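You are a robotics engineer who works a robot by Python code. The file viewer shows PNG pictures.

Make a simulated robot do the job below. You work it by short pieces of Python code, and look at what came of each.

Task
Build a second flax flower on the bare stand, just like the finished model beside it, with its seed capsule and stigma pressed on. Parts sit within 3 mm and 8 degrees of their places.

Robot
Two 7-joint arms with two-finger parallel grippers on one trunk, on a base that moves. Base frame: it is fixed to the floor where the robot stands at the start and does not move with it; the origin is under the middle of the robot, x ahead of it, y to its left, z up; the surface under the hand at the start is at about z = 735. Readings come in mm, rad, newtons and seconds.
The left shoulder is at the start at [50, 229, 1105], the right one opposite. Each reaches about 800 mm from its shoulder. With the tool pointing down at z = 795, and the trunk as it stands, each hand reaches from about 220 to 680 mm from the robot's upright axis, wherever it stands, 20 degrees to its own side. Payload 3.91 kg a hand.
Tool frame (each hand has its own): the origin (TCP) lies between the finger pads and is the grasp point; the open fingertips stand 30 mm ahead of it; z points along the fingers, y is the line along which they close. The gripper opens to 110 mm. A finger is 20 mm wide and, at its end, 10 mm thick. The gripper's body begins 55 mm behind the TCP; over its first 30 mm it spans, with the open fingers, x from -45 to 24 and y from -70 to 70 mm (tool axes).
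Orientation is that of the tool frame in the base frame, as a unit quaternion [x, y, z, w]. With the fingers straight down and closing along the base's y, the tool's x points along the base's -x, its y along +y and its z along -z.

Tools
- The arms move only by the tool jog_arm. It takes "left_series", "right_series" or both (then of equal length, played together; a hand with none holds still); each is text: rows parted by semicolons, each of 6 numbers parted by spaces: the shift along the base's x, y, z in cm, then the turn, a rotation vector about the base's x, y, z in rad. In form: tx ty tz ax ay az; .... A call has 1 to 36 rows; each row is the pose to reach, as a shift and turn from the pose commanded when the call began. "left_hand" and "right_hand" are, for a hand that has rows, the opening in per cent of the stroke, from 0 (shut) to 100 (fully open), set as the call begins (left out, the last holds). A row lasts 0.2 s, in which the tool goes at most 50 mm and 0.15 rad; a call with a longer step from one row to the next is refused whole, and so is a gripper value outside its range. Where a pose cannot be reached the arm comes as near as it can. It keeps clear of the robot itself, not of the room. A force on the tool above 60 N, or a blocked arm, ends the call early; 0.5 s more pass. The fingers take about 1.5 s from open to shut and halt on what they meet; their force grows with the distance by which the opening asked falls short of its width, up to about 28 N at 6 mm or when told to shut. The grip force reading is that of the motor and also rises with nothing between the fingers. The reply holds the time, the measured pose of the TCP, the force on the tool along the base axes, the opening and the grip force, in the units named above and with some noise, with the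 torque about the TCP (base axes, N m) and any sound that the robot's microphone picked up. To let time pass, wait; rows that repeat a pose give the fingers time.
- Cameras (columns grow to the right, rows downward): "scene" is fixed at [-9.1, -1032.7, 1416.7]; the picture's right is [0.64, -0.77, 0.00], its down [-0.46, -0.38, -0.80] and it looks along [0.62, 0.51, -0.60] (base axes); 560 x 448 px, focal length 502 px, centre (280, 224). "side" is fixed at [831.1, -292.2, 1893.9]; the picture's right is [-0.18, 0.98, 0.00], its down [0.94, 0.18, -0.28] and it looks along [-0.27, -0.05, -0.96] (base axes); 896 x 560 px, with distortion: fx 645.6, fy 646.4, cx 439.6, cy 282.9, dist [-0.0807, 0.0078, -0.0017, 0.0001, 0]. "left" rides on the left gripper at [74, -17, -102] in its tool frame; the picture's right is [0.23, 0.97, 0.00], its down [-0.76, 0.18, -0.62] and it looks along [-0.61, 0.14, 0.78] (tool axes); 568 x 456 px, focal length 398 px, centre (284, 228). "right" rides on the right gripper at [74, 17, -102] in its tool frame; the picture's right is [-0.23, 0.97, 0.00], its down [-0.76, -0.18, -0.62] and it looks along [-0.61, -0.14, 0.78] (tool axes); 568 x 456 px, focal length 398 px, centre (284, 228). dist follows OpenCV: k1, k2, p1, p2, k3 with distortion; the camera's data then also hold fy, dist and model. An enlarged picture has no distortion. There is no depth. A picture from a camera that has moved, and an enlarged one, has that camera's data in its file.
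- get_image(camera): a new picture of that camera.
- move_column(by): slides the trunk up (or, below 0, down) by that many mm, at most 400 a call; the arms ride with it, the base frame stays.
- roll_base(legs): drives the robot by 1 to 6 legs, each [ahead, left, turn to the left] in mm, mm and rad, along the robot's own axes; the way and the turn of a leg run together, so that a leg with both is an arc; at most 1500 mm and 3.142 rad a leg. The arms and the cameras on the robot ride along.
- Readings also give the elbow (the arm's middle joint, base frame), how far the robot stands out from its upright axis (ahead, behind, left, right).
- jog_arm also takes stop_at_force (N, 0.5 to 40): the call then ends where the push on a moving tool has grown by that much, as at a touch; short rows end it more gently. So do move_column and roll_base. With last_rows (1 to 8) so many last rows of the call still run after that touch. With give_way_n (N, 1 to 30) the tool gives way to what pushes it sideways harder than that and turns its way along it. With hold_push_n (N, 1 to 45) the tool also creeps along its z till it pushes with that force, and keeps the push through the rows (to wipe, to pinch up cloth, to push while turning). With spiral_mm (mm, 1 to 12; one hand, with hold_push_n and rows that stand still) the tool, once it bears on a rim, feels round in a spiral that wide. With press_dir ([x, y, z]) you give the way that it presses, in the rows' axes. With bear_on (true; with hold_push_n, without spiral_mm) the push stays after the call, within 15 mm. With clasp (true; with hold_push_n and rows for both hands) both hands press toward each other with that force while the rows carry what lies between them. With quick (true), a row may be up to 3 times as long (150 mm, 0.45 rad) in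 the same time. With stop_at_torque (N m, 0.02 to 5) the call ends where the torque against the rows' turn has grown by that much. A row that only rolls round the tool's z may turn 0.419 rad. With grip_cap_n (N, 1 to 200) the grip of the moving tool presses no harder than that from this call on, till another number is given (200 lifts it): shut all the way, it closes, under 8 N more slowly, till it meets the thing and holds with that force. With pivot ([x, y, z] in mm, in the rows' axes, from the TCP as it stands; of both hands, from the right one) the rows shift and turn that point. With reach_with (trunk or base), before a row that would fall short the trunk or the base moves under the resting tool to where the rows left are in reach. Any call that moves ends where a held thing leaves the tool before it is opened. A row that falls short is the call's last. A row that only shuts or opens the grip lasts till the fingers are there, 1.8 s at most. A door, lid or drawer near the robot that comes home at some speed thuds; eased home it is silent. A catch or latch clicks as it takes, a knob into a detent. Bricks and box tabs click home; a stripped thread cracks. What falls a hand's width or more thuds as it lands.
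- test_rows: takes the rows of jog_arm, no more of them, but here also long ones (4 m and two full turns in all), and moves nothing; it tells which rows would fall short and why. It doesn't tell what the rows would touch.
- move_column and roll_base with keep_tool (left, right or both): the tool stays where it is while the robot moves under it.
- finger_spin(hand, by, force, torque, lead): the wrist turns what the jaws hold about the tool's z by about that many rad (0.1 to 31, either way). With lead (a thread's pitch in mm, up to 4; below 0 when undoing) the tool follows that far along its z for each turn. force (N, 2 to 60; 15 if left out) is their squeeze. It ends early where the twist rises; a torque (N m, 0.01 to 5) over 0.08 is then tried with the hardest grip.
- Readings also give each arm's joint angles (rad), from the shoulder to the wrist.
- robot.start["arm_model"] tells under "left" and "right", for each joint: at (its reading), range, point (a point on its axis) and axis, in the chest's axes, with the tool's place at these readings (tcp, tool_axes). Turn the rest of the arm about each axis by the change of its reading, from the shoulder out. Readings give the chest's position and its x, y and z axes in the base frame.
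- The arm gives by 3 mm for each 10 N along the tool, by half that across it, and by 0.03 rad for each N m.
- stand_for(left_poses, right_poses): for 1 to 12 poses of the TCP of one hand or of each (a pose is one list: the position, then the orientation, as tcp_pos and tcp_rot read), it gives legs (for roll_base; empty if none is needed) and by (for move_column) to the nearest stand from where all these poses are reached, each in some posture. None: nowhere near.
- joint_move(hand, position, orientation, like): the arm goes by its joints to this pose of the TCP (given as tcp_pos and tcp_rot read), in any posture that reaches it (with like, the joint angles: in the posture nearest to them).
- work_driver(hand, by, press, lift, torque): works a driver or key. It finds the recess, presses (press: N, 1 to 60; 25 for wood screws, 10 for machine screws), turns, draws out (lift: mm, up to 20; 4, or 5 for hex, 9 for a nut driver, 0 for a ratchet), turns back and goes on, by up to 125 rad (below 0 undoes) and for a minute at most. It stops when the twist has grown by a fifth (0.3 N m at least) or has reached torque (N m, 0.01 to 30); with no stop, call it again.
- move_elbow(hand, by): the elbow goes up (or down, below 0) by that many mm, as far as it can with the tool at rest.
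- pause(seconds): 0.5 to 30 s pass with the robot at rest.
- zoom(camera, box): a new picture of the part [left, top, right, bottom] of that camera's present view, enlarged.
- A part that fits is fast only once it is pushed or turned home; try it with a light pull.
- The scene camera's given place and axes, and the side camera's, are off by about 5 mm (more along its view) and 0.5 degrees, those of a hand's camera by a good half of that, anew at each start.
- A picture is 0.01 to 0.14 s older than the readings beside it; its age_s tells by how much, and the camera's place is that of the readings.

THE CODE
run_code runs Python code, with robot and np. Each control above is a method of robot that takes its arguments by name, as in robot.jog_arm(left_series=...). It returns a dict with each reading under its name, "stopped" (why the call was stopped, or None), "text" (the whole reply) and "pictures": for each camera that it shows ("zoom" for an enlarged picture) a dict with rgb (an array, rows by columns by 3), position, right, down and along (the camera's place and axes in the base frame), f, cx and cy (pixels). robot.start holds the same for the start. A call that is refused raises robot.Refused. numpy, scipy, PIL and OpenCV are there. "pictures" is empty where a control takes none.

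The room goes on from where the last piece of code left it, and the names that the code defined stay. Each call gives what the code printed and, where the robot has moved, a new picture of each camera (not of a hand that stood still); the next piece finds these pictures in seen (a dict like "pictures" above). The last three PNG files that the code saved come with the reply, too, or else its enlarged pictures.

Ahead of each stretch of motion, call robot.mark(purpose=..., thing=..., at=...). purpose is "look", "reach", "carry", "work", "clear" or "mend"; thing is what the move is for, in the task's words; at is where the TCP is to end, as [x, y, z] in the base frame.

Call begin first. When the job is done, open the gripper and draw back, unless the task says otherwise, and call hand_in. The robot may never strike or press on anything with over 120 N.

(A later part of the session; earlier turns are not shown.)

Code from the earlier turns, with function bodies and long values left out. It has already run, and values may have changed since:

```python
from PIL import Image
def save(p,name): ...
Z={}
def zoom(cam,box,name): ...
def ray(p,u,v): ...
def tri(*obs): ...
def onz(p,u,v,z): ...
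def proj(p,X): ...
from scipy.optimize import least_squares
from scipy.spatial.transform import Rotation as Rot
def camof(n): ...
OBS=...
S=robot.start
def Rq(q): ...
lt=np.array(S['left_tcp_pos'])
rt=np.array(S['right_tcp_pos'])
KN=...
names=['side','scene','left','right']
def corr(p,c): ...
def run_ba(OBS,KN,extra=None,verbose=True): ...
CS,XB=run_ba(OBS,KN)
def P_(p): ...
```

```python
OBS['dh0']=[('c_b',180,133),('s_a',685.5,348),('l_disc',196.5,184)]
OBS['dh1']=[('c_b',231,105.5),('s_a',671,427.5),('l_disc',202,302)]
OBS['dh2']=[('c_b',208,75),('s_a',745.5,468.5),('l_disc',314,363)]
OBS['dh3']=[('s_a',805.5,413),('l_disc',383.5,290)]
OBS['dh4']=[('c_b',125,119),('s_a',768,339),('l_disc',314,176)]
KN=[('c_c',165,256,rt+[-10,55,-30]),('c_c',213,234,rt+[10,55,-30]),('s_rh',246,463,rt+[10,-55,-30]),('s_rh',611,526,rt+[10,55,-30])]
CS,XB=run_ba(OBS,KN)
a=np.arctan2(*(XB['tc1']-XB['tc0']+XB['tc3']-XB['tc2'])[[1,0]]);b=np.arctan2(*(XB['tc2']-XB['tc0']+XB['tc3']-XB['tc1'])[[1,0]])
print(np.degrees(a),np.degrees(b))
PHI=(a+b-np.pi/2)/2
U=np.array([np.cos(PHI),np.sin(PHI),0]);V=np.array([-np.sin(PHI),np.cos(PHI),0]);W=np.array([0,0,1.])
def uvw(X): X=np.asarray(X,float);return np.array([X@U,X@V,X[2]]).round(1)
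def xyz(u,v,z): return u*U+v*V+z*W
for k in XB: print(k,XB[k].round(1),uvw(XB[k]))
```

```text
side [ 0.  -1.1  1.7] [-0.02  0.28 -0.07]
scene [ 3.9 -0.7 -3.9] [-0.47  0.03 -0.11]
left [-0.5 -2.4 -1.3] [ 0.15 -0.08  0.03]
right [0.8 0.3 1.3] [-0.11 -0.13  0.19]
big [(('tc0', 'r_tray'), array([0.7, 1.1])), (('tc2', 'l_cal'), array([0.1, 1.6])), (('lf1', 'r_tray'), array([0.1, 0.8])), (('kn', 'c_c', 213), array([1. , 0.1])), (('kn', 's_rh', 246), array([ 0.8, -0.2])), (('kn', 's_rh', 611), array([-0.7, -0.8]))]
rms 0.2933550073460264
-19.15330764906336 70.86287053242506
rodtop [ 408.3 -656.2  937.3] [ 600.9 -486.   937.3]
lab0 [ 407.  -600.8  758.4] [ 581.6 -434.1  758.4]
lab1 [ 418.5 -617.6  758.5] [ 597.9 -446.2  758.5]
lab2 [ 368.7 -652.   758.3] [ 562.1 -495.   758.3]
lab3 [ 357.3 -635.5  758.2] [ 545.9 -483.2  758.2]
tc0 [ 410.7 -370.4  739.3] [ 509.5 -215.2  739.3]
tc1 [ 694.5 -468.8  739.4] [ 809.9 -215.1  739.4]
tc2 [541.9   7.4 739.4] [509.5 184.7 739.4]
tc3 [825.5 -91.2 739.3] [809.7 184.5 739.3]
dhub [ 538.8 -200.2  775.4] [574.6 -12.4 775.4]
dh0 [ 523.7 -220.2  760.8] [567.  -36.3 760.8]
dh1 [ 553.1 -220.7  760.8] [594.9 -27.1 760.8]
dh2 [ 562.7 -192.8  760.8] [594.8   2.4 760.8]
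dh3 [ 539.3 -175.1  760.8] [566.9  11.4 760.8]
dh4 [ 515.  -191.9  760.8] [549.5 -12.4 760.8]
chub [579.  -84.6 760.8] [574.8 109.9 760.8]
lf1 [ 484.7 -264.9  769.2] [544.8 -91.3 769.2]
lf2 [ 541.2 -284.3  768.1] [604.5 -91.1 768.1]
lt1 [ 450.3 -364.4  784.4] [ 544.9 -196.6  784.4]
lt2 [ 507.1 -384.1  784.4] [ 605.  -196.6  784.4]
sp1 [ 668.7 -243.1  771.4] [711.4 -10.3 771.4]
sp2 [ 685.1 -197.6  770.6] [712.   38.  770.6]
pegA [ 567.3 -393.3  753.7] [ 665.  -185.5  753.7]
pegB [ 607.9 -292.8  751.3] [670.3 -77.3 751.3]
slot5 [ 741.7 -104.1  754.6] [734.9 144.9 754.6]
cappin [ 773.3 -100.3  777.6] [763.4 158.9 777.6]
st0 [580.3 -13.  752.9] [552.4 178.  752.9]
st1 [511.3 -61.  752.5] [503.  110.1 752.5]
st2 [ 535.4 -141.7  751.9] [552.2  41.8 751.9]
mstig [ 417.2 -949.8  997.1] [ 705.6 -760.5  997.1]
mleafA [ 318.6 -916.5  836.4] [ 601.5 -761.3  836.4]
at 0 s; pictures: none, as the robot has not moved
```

```python
def T(*o):
    X,e=tri(*o);return uvw(X),e
M0=uvw(XB['mstig'])
def pol(q,c=M0): 
    d=np.asarray(q)[:2]-c[:2];return 'r=%.1f az=%.1f z=%.1f'%(np.hypot(*d),np.degrees(np.arctan2(d[1],d[0])),q[2])
print('leafA',pol(uvw(XB['mleafA'])))
for z in (870,880,890,900): print('leafB',z,pol(uvw(onz('s_model2',124,406,z))))
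print('label model',[ (uvw(onz(*o,758.4))-M0)[:2] for o in [('s_model2',381,329),('s_model2',429,356),('s_model2',492,188),('c_model2',380,409)]])
R0=uvw(XB['rodtop'])
print('label new',[(uvw(XB['lab%d'%i])-R0)[:2] for i in range(4)])
print('sepal', T(('c_model2',50,33),('s_model2',604,122)))
for o in [('c_model2',50,33),('c_model2',184,319),('c_model2',543,348),('s_model2',604,122),('s_model2',432,346),('s_model2',162,290),('s_model2',178,38)]:
    print(o,[pol(uvw(onz(*o,z))) for z in (880,890,900)])
print('stem bottom',uvw(onz('s_model2',545,318,758.4)))
# anthers
for a,b in [((269,173),(465,198)),((297,219),(398,122)),((360,223),(283,183)),((366,180),(280,266)),((309,150),(391,288))]:
    q,e=T(('c_model',*a),('s_model3',*b));print('anther',pol(q),e)
# sizes
def size(n,u1,v1,u2,v2,z): return np.linalg.norm(onz(n,u1,v1,z)-onz(n,u2,v2,z)).round(1)
print('rod d',size('s_stand',296,86,322,86,935),'base d',size('s_stand',255,330,631,330,745))
print('leaf hub',size('s_a',553,215,608,215,769),'hole',size('s_a',568,215,593,215,769))
print('spacer',size('s_c',719,408,776,408,771),size('s_c',735,408,760,408,771))
print('calyx hub',size('s_b',469,284,538,284,761),size('s_b',490,284,517,284,761))
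print('disc',size('s_a',601,398,870,398,761),'hub',size('s_a',705,389,775,389,775),size('s_a',727,389,753,389,775),'hole',size('s_a',676,348,695,348,761))
print('slot',size('s_a',699,294,740,290,761),size('s_a',699,294,701,307,761))
for o in [(720,298),(829.5,357),(808.5,476),(686,489),(632,378)]: print('slot',pol(uvw(onz('s_a',*o,760.8)),uvw(XB['dhub'])))
for i in range(5): print('hole',pol(uvw(XB['dh%d'%i]),uvw(XB['dhub'])))
for o in [(700,329),(588,117),(356,142),(318,373),(533,492)]: print('sepal',pol(uvw(onz('s_b',*o,752.5)),uvw(XB['chub'])))
```

```text
leafA r=104.1 az=-179.6 z=836.4
leafB 870 r=104.2 az=-10.5 z=870.0
leafB 880 r=103.9 az=-6.2 z=880.0
leafB 890 r=104.0 az=-2.1 z=890.0
leafB 900 r=104.8 az=2.1 z=900.0
label model [array([ 30.2, -46.8]), array([ 30.1, -26.9]), array([-30. , -46.4]), array([ 30.5, -28.4])]
label new [array([-19.3,  51.9]), array([-3. , 39.8]), array([-38.8,  -9. ]), array([-55. ,   2.8])]
sepal (array([ 664. , -703.1,  883. ]), [0.6, 0.6])
('c_model2', 50, 33) ['r=70.5 az=123.8 z=880.0', 'r=70.1 az=130.4 z=890.0', 'r=70.5 az=136.9 z=900.0']
('c_model2', 184, 319) ['r=71.1 az=-161.0 z=880.0', 'r=77.6 az=-159.9 z=890.0', 'r=84.2 az=-158.8 z=900.0']
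('c_model2', 543, 348) ['r=73.3 az=-88.8 z=880.0', 'r=76.2 az=-94.1 z=890.0', 'r=79.9 az=-98.9 z=900.0']
('s_model2', 604, 122) ['r=70.1 az=127.5 z=880.0', 'r=74.6 az=122.9 z=890.0', 'r=79.5 az=119.0 z=900.0']
('s_model2', 432, 346) ['r=70.2 az=52.8 z=880.0', 'r=76.6 az=55.1 z=890.0', 'r=83.0 az=57.1 z=900.0']
('s_model2', 162, 290) ['r=72.5 az=-20.5 z=880.0', 'r=71.2 az=-14.3 z=890.0', 'r=70.8 az=-8.0 z=900.0']
('s_model2', 178, 38) ['r=74.3 az=-90.8 z=880.0', 'r=66.1 az=-89.4 z=890.0', 'r=57.9 az=-87.5 z=900.0']
stem bottom [ 705.4 -762.2  758.4]
anther r=25.1 az=124.8 z=965.8 [0.1, 0.1]
anther r=24.5 az=-162.2 z=965.7 [0.4, 0.4]
anther r=24.2 az=-80.3 z=962.7 [1.0, 1.0]
anther r=25.5 az=-17.8 z=965.8 [0.2, 0.2]
anther r=25.7 az=54.5 z=966.0 [0.6, 0.6]
rod d 8.4 base d 141.6
leaf hub 19.5 hole 8.9
spacer 20.3 8.9
calyx hub 24.3 9.5
disc 94.8 hub 24.4 9.1 hole 6.7
slot 14.7 4.8
slot r=36.9 az=-143.8 z=760.8
slot r=37.1 az=143.7 z=760.8
slot r=37.2 az=71.3 z=760.8
slot r=37.2 az=0.3 z=760.8
slot r=36.9 az=-72.0 z=760.8
hole r=25.1 az=-107.6 z=760.8
hole r=25.1 az=-35.9 z=760.8
hole r=25.0 az=36.2 z=760.8
hole r=25.0 az=107.9 z=760.8
hole r=25.1 az=180.0 z=760.8
sepal r=71.6 az=108.2 z=752.5
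sepal r=72.0 az=179.9 z=752.5
sepal r=71.6 az=-108.3 z=752.5
sepal r=71.7 az=-35.8 z=752.5
sepal r=71.7 az=35.9 z=752.5
at 0 s; pictures: none, as the robot has not moved
```

```python
import cv2
def circ(c,r,n=60):
    t=np.linspace(0,2*np.pi,n);return np.asarray(c)+np.c_[r*np.cos(t),r*np.sin(t),0*t]
def show(n,curves=(),crop=None,scale=2,out='ov.png',gamma=1.0,pts=(),grid=0):
    p=P_(n);im=np.asarray(p['rgb']).astype(np.float32)
    im=(255*(im/255)**gamma).astype(np.uint8)
    x0,y0,x1,y1=crop if crop else (0,0,im.shape[1],im.shape[0])
    im=cv2.resize(im[y0:y1,x0:x1],None,fx=scale,fy=scale,interpolation=cv2.INTER_CUBIC)
    cols=[(255,0,0),(255,255,0),(0,255,255),(255,0,255),(255,255,255),(255,128,0)]
    for i,c in enumerate(curves):
        q=(proj(p,c)-[x0,y0])*scale-0.5
        cv2.polylines(im,[np.round(q*16).astype(np.int32)],False,cols[i%6],1,cv2.LINE_AA,4)
    for c in pts:
        q=(proj(p,c)-[x0,y0])*scale-0.5
        cv2.drawMarker(im,tuple(int(round(t)) for t in q),(255,0,0),cv2.MARKER_CROSS,9,1)
    if grid:
        for x in range((x0//grid+1)*grid,x1,grid):
            X=int((x-x0)*scale);cv2.line(im,(X,0),(X,8),(255,255,255),1);cv2.putText(im,str(x),(X-12,20),0,0.35,(255,255,255),1)
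        for y in range((y0//grid+1)*grid,y1,grid):
            Y=int((y-y0)*scale);cv2.line(im,(0,Y),(8,Y),(255,255,255),1);cv2.putText(im,str(y),(10,Y+4),0,0.35,(255,255,255),1)
    if out: Image.fromarray(im).save(out)
    return im
def at(k,z): X=XB[k].copy();X[2]=z;return X
show('c_b',[circ(XB['lf1'],10),circ(at('lf1',739.3),10),circ(XB['lf2'],10),circ(at('lf2',739.3),10),circ(at('dhub',760.8),47.3),circ(at('dhub',739.3),47.3),circ(at('sp1',739.3),10)],crop=(60,0,480,320),scale=2.5,gamma=0.7,out='ov1.png')
zoom('scene',[385,370,470,448],'c_m3')
show('c_m3',gamma=0.5,scale=2,out='ov2.png')
show('s_model2',gamma=0.5,crop=(330,150,680,400),scale=3,out='ov3.png')
print(T(('c_model',425,203),('s_model2',124,406)))
```

```text
c_m3 (448, 560, 3) {'position': array([   -9.1, -1032.7,  1416.7]), 'right': array([ 0.6385, -0.7696,  0.    ]), 'down': array([-0.4603, -0.3819, -0.8014]), 'along': array([ 0.6167,  0.5117, -0.5981]), 'f': 2885.8, 'cx': -567.2, 'cy': -838.6, 'age_s': 0.103}
(array([ 809.7, -762.6,  892.2]), [0.0, 0.0])
at 0 s; pictures: c_m3.png, ov2.png, ov3.png
```

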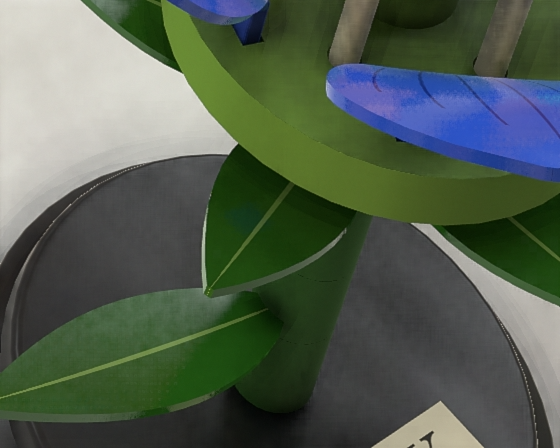

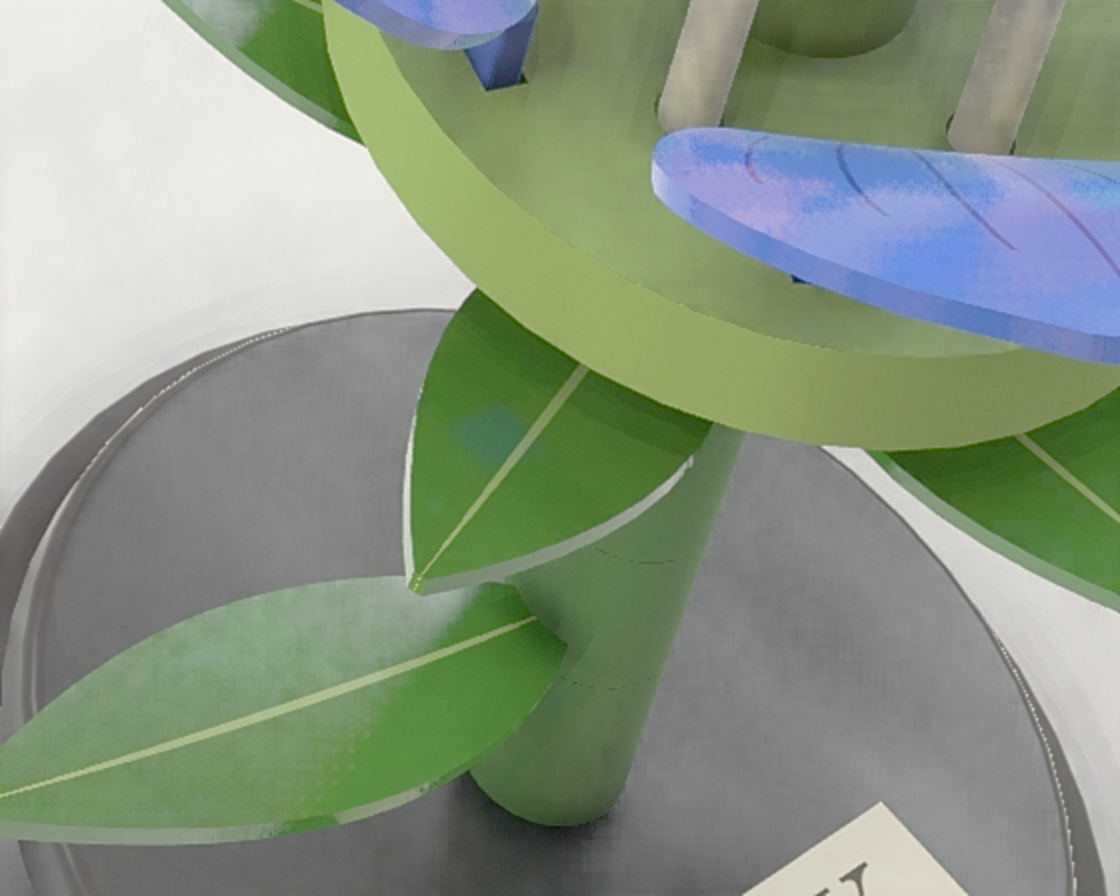

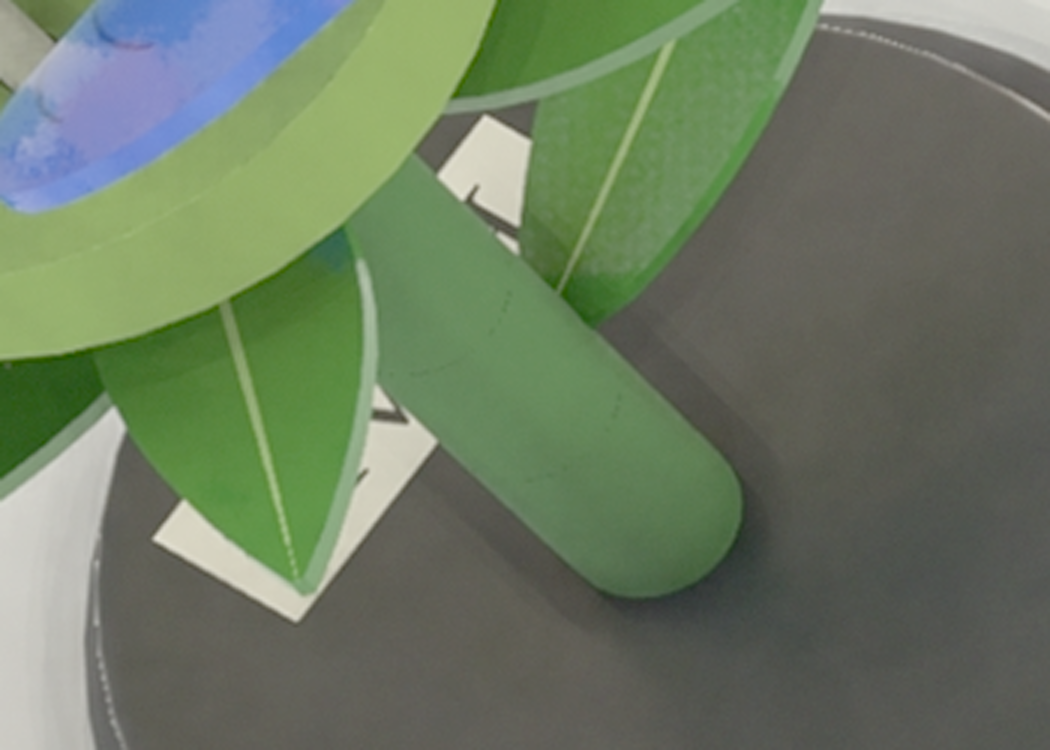

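```python
Mx=xyz(705.4,-761.8,0)
def mz(z): return Mx+z*W
for z in (758,784,786,788,790,812,814,816,818,820,822):
    c=proj('c_m3',circ(mz(z),10));print(z,c[np.argmax(c[:,1])].round(1))
print('seen: 413, 344, 281')
show('c_b',[circ(XB['lf1'],10),circ(at('lf1',739.3),10),circ(XB['lf2'],10),circ(at('lf2',739.3),10),circ(at('dhub',760.8),47.3),circ(at('dhub',739.3),47.3),circ(at('sp1',739.3),10)],crop=(60,0,480,320),scale=2.5,gamma=0.7,out='ov1.png')
show('c_tray2',[circ(XB['sp1'],10),circ(at('sp1',739.3),10),circ(XB['sp2'],10),circ(at('sp2',739.3),10)],crop=(260,180,440,400),scale=4,gamma=0.7,out='ov2.png')
show('c_c',[circ(XB['chub'],12),circ(at('chub',739.3),12)],crop=(170,290,420,440),scale=4,gamma=0.7,out='ov3.png')
```

```text
758 [278.1 412.6]
784 [297.9 353.7]
786 [299.4 349.1]
788 [301.  344.4]
790 [302.5 339.7]
812 [320.1 287.2]
814 [321.8 282.3]
816 [323.4 277.4]
818 [325.1 272.5]
820 [326.7 267.6]
822 [328.4 262.6]
seen: 413, 344, 281
at 0 s; pictures: ov1.png, ov2.png, ov3.png
```

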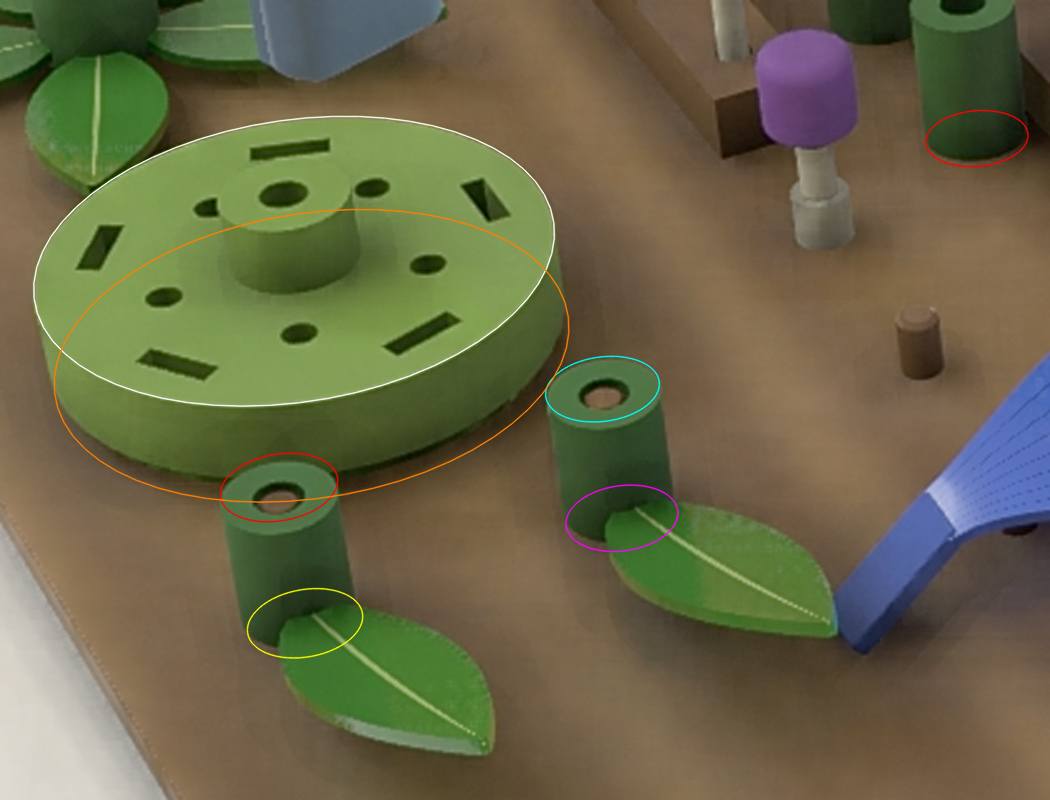

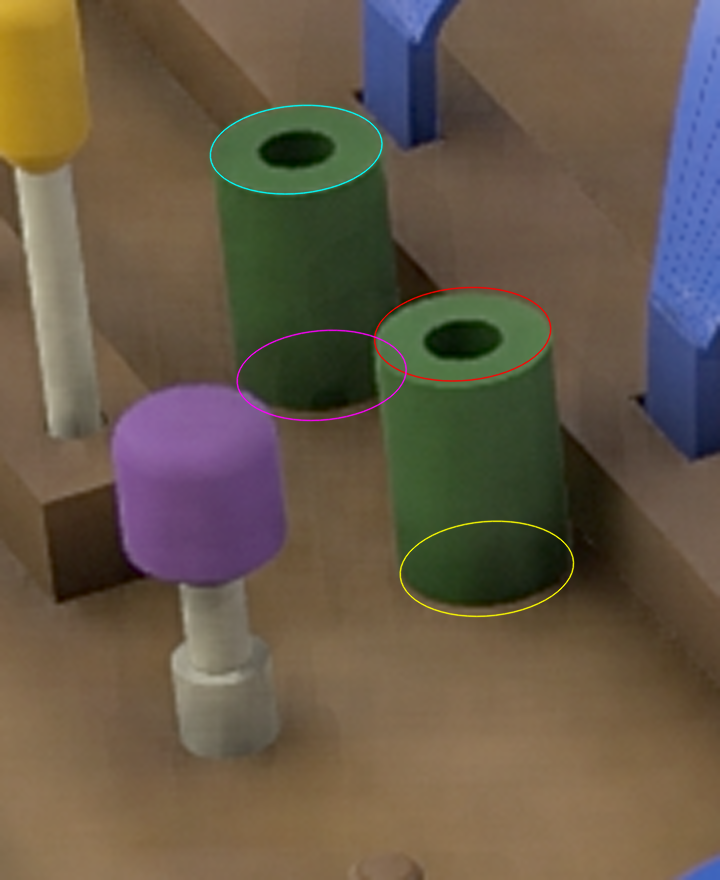

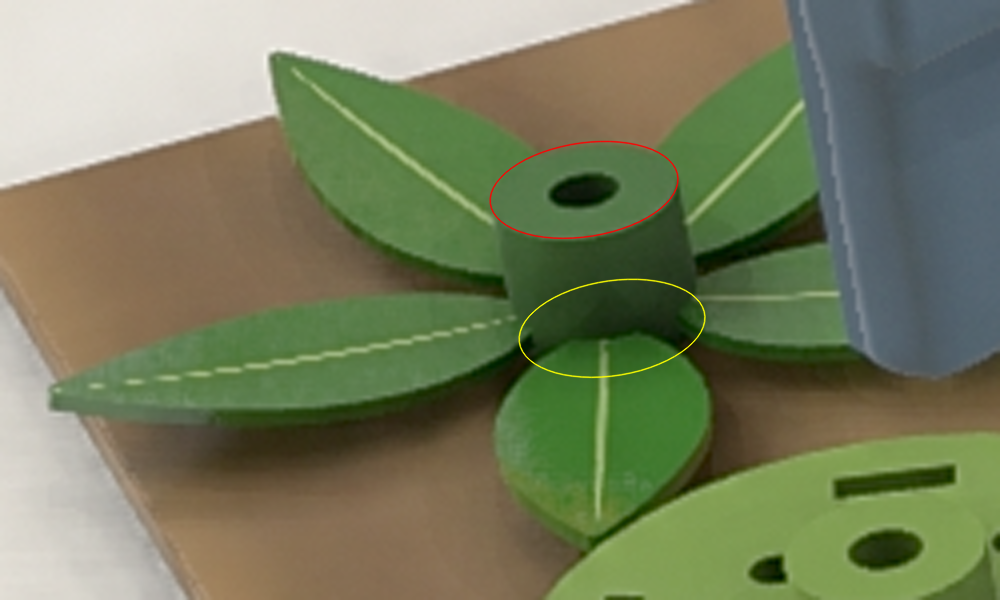

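```python
zoom('scene',[225,165,285,235],'c_p1')
zoom('side',[350,300,450,385],'s_p1')
zoom('scene',[190,190,260,245],'c_p0')
show('c_p1',scale=2,grid=20,out='ov1.png')
show('s_p1',scale=1.5,grid=50,out='ov2.png')
show('c_p0',scale=2,grid=20,out='ov3.png')
```

```text
c_p1 (448, 560, 3) {'position': array([   -9.1, -1032.7,  1416.7]), 'right': array([ 0.6385, -0.7696,  0.    ]), 'down': array([-0.4603, -0.3819, -0.8014]), 'along': array([ 0.6167,  0.5117, -0.5981]), 'f': 3215.6, 'cx': 440.0, 'cy': 377.6, 'age_s': 0.103}
s_p1 (563, 896, 3) {'position': array([ 831.1, -292.2, 1893.9]), 'right': array([-0.1826,  0.9832,  0.    ]), 'down': array([ 0.9449,  0.1755, -0.2765]), 'along': array([-0.2719, -0.0505, -0.961 ]), 'f': 4259.0, 'cx': 710.3, 'cy': -112.8, 'age_s': 0.116}
c_p0 (448, 560, 3) {'position': array([   -9.1, -1032.7,  1416.7]), 'right': array([ 0.6385, -0.7696,  0.    ]), 'down': array([-0.4603, -0.3819, -0.8014]), 'along': array([ 0.6167,  0.5117, -0.5981]), 'f': 4019.5, 'cx': 720.0, 'cy': 276.0, 'age_s': 0.103}
at 0 s; pictures: ov1.png, ov2.png, ov3.png
```

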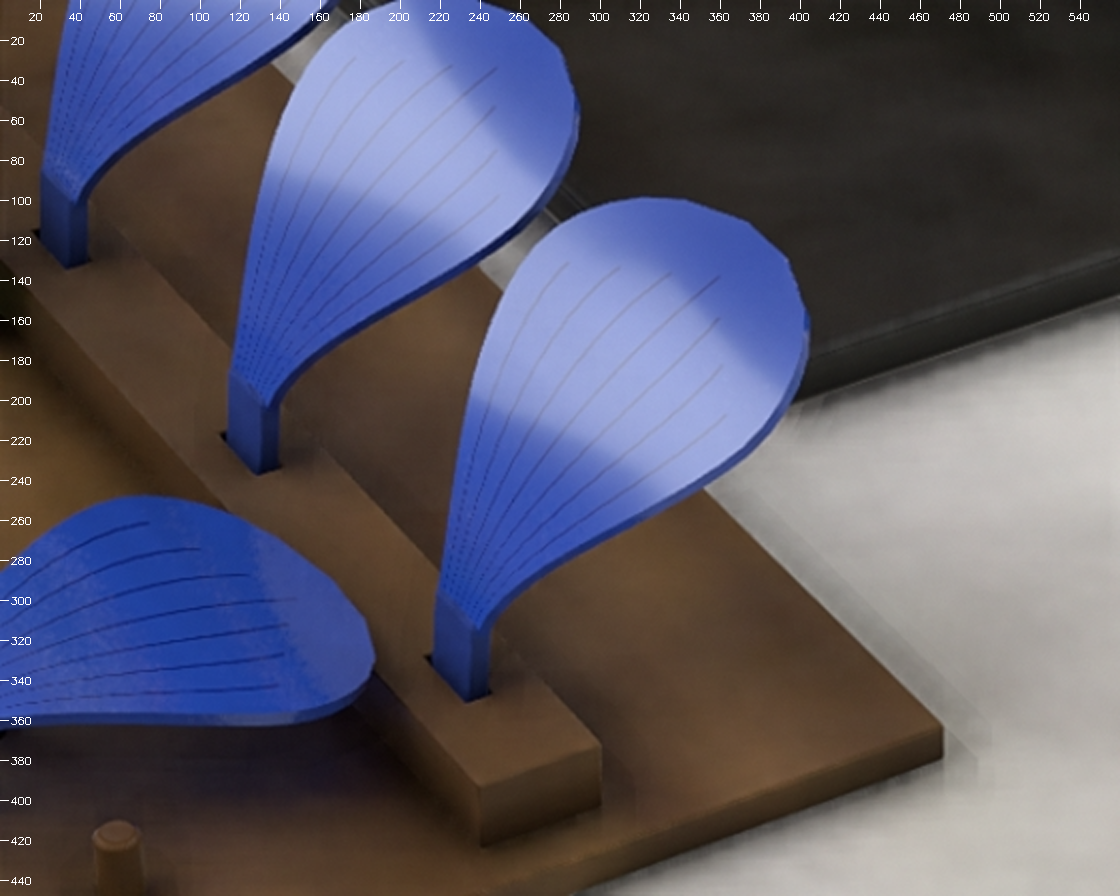

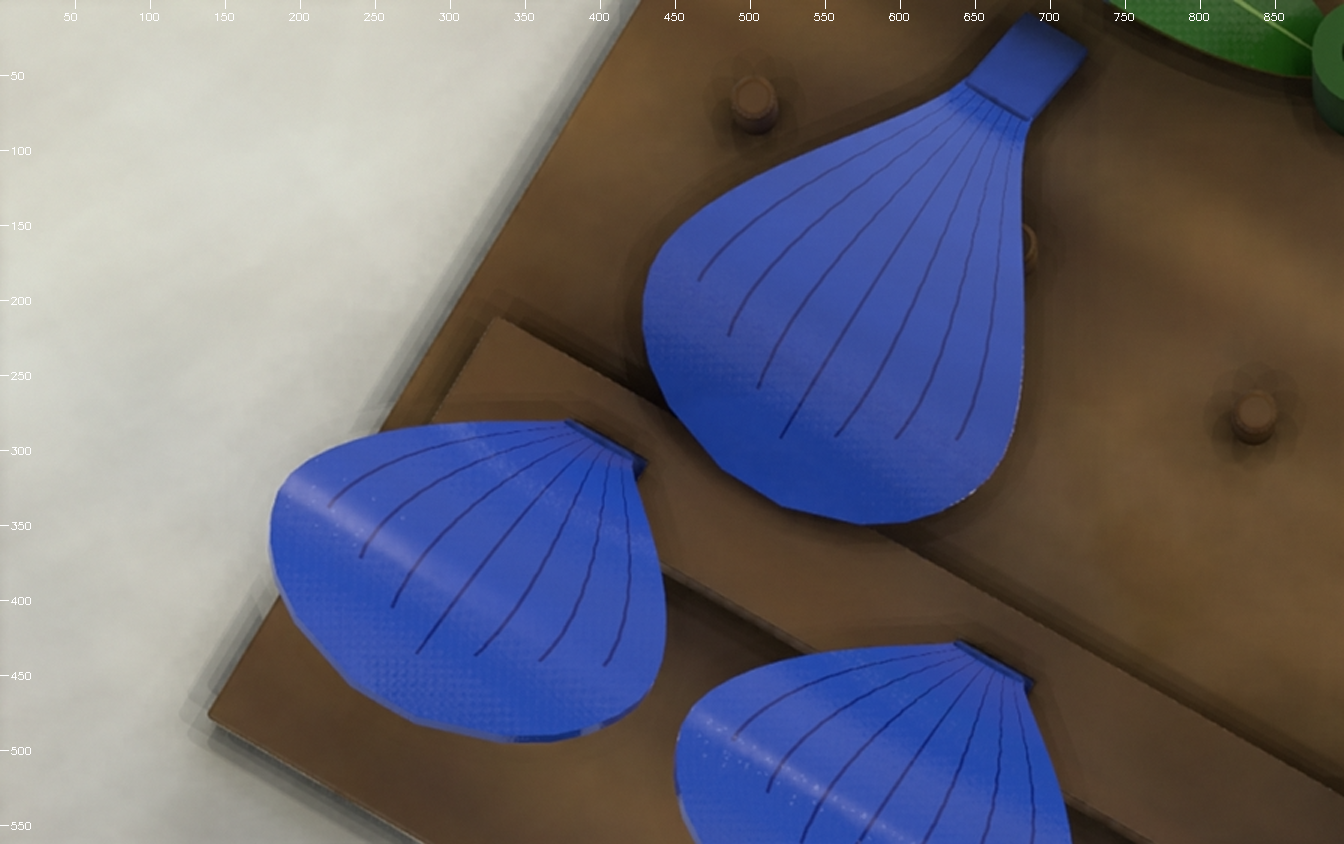

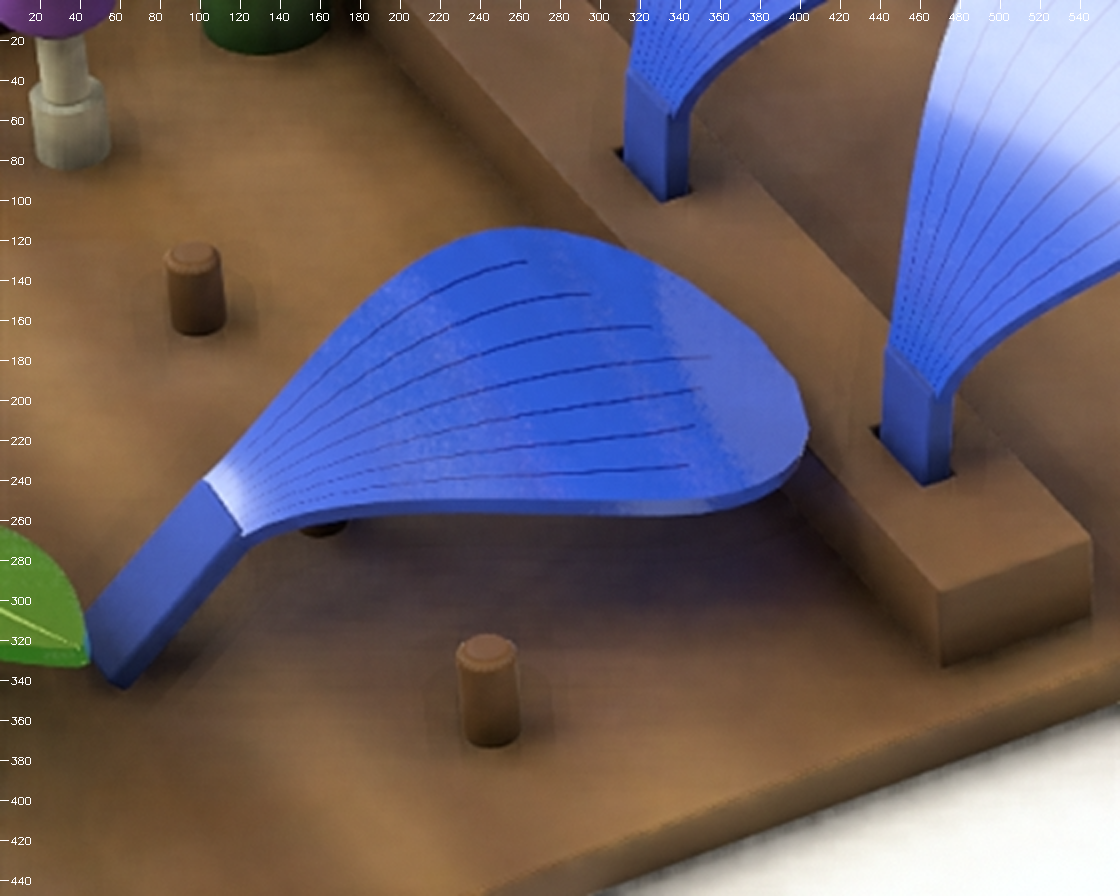

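```python
def c1(x,y): return ('c_p1',x/2,y/2)
def s1(x,y): return ('s_p1',x/1.5,y/1.5)
def c0(x,y): return ('c_p0',x/2,y/2)
print('P1 veins')
for a,b in zip([(568,263),(620,267),(672,272),(717,279),(720,319),(722,365),(725,415)],[(605,665),(540,661),(476,655),(417,653),(392,608),(361,557),(329,507)]):
    print(T(c1(*a),s1(*b)))
print('neck',T(c1(437,594),s1(634,460),('r_pet',178,319)),T(c1(478,629),s1(567,424),('r_pet',145,320)))
print('slot corners',T(c1(424,656),('r_pet',177,297)),T(c1(470,703),('r_pet',138,295)))
print('rack corners',T(c1(480,785),s1(497,317),('r_pet',90,262)),uvw(onz(*c1(601,743),754)))
print('lying veins')
for a,b in zip([(527,262),(590,294),(651,326),(709,357),(702,388),(695,426),(688,465)],[(957,439),(896,438),(836,436),(781,438),(758,388),(729,336),(699,280)]):
    print(T(c0(*a),s1(*b)))
print('lying neck',T(c0(203,479),s1(1029,121),('r_pet',311,138)),T(c0(243,535),s1(965,85),('r_pet',275,136)))
print('lying tab end',T(c0(108,677),s1(1025,12)),T(c0(80,620),s1(1089,49)))
print('pegs',uvw(XB['pegA']),uvw(XB['pegB']),uvw(onz(*s1(1018,243),753)))
# outline on the ruled surface: half width against distance
o=[(567,421),(500,421),(430,423),(380,431),(330,450),(290,474),(274,510),(271,560),(290,615),(350,685),(415,722)]
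for x,y in o: print([uvw(onz(*s1(x,y),z)) for z in (770,800,830)])
```

```text
P1 veins
(array([ 773.7, -148.3,  811.2]), [0.2, 0.2])
(array([ 778.8, -157.8,  813.9]), [0.1, 0.1])
(array([ 783.8, -167.4,  816.6]), [0.2, 0.2])
(array([ 788.3, -175.8,  818.3]), [0.1, 0.1])
(array([ 783.8, -183.9,  816.2]), [0.2, 0.2])
(array([ 778.7, -193.4,  814. ]), [0.1, 0.1])
(array([ 773.8, -203.1,  811.1]), [0.1, 0.1])
neck (array([ 735.2, -168.4,  766.6]), [0.3, 0.1, 0.3]) (array([ 736. , -182.2,  767.7]), [0.2, 0.3, 0.2])
slot corners (array([ 733.3, -166.9,  753.6]), [0.2, 0.2]) (array([ 733.3, -183.9,  754.3]), [0.3, 0.3])
rack corners (array([ 722.6, -205.7,  752.1]), [2.1, 0.5, 2.4]) [ 747.  -205.6  754. ]
lying veins
(array([ 703.2, -120.5,  764.7]), [0.2, 0.2])
(array([ 708.2, -130.3,  763.2]), [0.1, 0.1])
(array([ 712.9, -139.9,  761.8]), [0.1, 0.1])
(array([ 717.8, -148.5,  760. ]), [0.1, 0.1])
(array([ 712.5, -156.6,  761.7]), [0.2, 0.2])
(array([ 706.9, -165.7,  762.9]), [0.0, 0.0])
(array([ 701. , -175.4,  764.6]), [0.1, 0.1])
lying neck (array([ 645.1, -138.5,  760.5]), [0.3, 0.3, 0.5]) (array([ 645.1, -152.2,  760.2]), [0.7, 0.1, 0.8])
lying tab end (array([ 623.7, -151.8,  743.2]), [0.2, 0.2]) (array([ 624.7, -138.2,  743.6]), [0.5, 0.5])
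pegs [ 665.  -185.5  753.7] [670.3 -77.3 751.3] [ 664.4 -130.1  753. ]
[array([ 735.5, -181.8,  770. ]), array([ 739.4, -177.1,  800. ]), array([ 743.2, -172.4,  830. ])]
[array([ 741.5, -192.3,  770. ]), array([ 745.1, -187.2,  800. ]), array([ 748.8, -182.2,  830. ])]
[array([ 747.9, -202.8,  770. ]), array([ 751.5, -197.6,  800. ]), array([ 754.9, -192.3,  830. ])]
[array([ 753.5, -209.9,  770. ]), array([ 756.9, -204.4,  800. ]), array([ 760.3, -198.9,  830. ])]
[array([ 760.9, -215.8,  770. ]), array([ 764.1, -210.1,  800. ]), array([ 767.2, -204.5,  830. ])]
[array([ 768. , -219.7,  770. ]), array([ 771., -214.,  800.]), array([ 774. , -208.2,  830. ])]
[array([ 775. , -218.7,  770. ]), array([ 777.8, -213. ,  800. ]), array([ 780.5, -207.3,  830. ])]
[array([ 782.9, -214.5,  770. ]), array([ 785.5, -209. ,  800. ]), array([ 788.1, -203.3,  830. ])]
[array([ 789.5, -206.5,  770. ]), array([ 792. , -201.1,  800. ]), array([ 794.3, -195.7,  830. ])]
[array([ 794.9, -190.9,  770. ]), array([ 797.1, -185.8,  800. ]), array([ 799.3, -180.9,  830. ])]
[array([ 794.8, -177.6,  770. ]), array([ 797. , -172.9,  800. ]), array([ 799.3, -168.3,  830. ])]
at 0 s; pictures: none, as the robot has not moved
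```

```python
zoom('side',[0,0,896,560],'s_all')
zoom('scene',[0,0,560,448],'c_all')
show('s_all',scale=1.6,grid=50,out='ov1.png')
show('c_all',scale=2,grid=50,out='ov2.png')
print('edge',uvw(onz('s_a',620,0,735)),uvw(onz('s_b',896,158,735)),uvw(onz('s_stand',608,0,735)))
```

```text
s_all (563, 896, 3) {'position': array([ 831.1, -292.2, 1893.9]), 'right': array([-0.1826,  0.9832,  0.    ]), 'down': array([ 0.9449,  0.1755, -0.2765]), 'along': array([-0.2719, -0.0505, -0.961 ]), 'f': 608.3, 'cx': 438.9, 'cy': 283.1, 'age_s': 0.116}
c_all (448, 560, 3) {'position': array([   -9.1, -1032.7,  1416.7]), 'right': array([ 0.6385, -0.7696,  0.    ]), 'down': array([-0.4603, -0.3819, -0.8014]), 'along': array([ 0.6167,  0.5117, -0.5981]), 'f': 502.4, 'cx': 280.0, 'cy': 224.0, 'age_s': 0.103}
edge [ 453.8 -121.1  735. ] [455.4 215.7 735. ] [ 452.9 -507.2  735. ]
at 0 s; pictures: c_all.png, ov1.png, ov2.png
```

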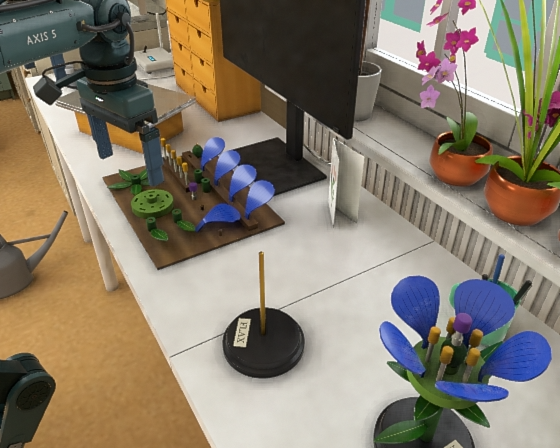

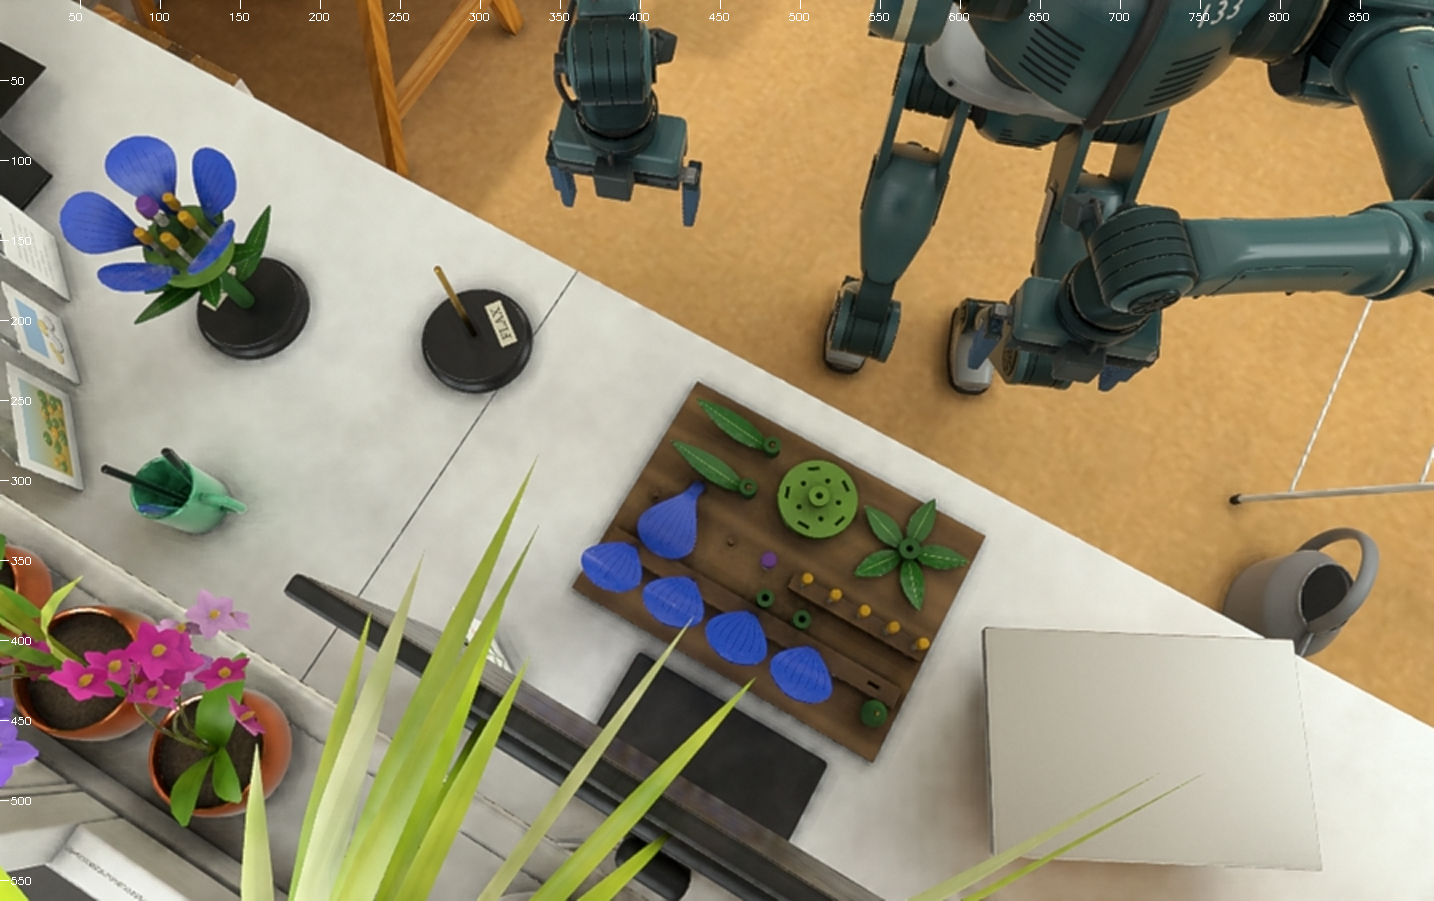

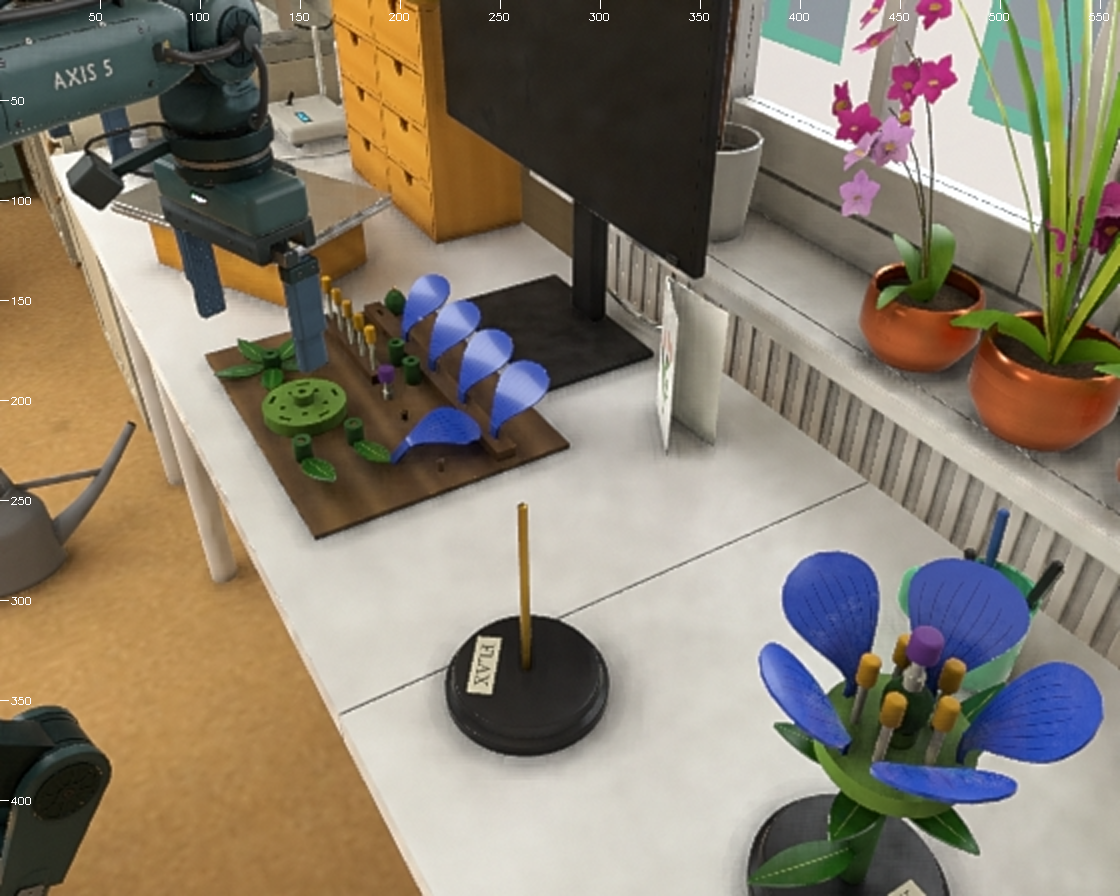

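```python
def sa(x,y): return ('s_all',x/1.6,y/1.6)
def ca(x,y): return ('c_all',x/2,y/2)
print('toes',onz(*sa(843,372),10),onz(*sa(970,393),10))
print('knee',onz(*sa(875,290),380),onz(*sa(875,290),480), T(ca(90,760),sa(905,190)))
print('chest front',onz(*sa(1110,125),950),onz(*sa(1110,125),1050))
print('stool foot',uvw(onz(*sa(400,170),0)),uvw(onz(*sa(513,32),0)))
print('can',uvw(onz(*sa(1270,600),100)),'rack foot',uvw(onz(*sa(1235,499),0)))
print('monitor corner',[uvw(onz(*ca(700,278),z)) for z in (850,880,910,940)],[uvw(onz(*sa(298,578),z)) for z in (1200,1250,1300)])
print('monitor post',uvw(onz(*ca(588,320),745)),'card',uvw(onz(*ca(668,452),735)))
print('book corner',T(ca(285,262),sa(985,628)),[uvw(onz(*sa(985,628),z)) for z in(800,830)])
AM=S['arm_model']
def fk(h,q):
    m=AM[h];R=np.eye(3);t=np.zeros(3);ax=[];pt=[]
    for i in range(7):
        a=R@np.array(m['axis'][i]);p=R@np.array(m['point'][i])+t
        ax.append(a);pt.append(p)
        Ri=Rot.from_rotvec(a/np.linalg.norm(a)*(q[i]-m['at'][i])).as_matrix()
        R=Ri@R;t=Ri@(t-p)+p
    return R@np.array(m['tcp'])+t, R@np.array(m['tool_axes']).T, np.array(ax),np.array(pt)
def ik(h,p,Rt,q0,it=60):
    m=AM[h];lo,hi=np.array(m['range']).T;q=np.array(q0,float)
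    for k in range(it):
        P,R,ax,pt=fk(h,q)
        e=np.r_[(p-P)/300,Rot.from_matrix(Rt@R.T).as_rotvec()]
        J=np.r_[np.cross(ax,P-pt).T/300,ax.T]
        Ji=J.T@np.linalg.inv(J@J.T+1e-3*np.eye(6))
        g=-((q-(lo+hi)/2)/((hi-lo)/2))**5*0.3
        dq=Ji@e+(np.eye(7)-Ji@J)@g*(k<it-8)
        dq*=min(1,0.4/max(np.abs(dq).max(),1e-9))
        q=np.clip(q+dq,lo,hi)
    P,R,ax,pt=fk(h,q)
    return q,np.linalg.norm(p-P)+300*np.linalg.norm(Rot.from_matrix(Rt@R.T).as_rotvec()),np.minimum(q-lo,hi-q),pt[3]
print(fk('right',S['right_joint angles'])[:2])
```

```text
toes [  71.6 -128.1   10. ] [ 69.  134.8  10. ]
knee [  63.3 -128.2  380. ] [ 114. -139.  480.] (array([ 163.1, -162.8,  602.9]), [107.3, 107.3])
chest front [103.3  41.4 950. ] [ 180.3    6.  1050. ]
stool foot [  169.  -1164.5     0. ] [ -259.4 -1144.5     0. ]
can [153.6 796.2 100. ] rack foot [-43.4 708.3   0. ]
monitor corner [array([1040.9, -137.9,  850. ]), array([1003.6, -182.3,  880. ]), array([ 966.2, -226.9,  910. ]), array([ 928.9, -271.4,  940. ])] [array([ 928.4, -303.9, 1200. ]), array([ 924.8, -282.3, 1250. ]), array([ 921.3, -260.6, 1300. ])]
monitor post [ 9.704e+02 -5.000e-01  7.450e+02] card [ 899.2 -280.4  735. ]
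book corner (array([634.5, 211.2, 826.6]), [4.4, 4.4]) [array([624. , 218.5, 800. ]), array([631. , 212.4, 830. ])]
(array([ 348.98649427, -450.37020127,  -44.55899195]), array([[-9.99999295e-01, -2.69222908e-04,  1.16123484e-03],
       [-2.70140032e-04,  9.99999662e-01, -7.89692865e-04],
       [-1.16103183e-03, -7.90006004e-04, -9.99999019e-01]]))
at 0 s; pictures: none, as the robot has not moved
```

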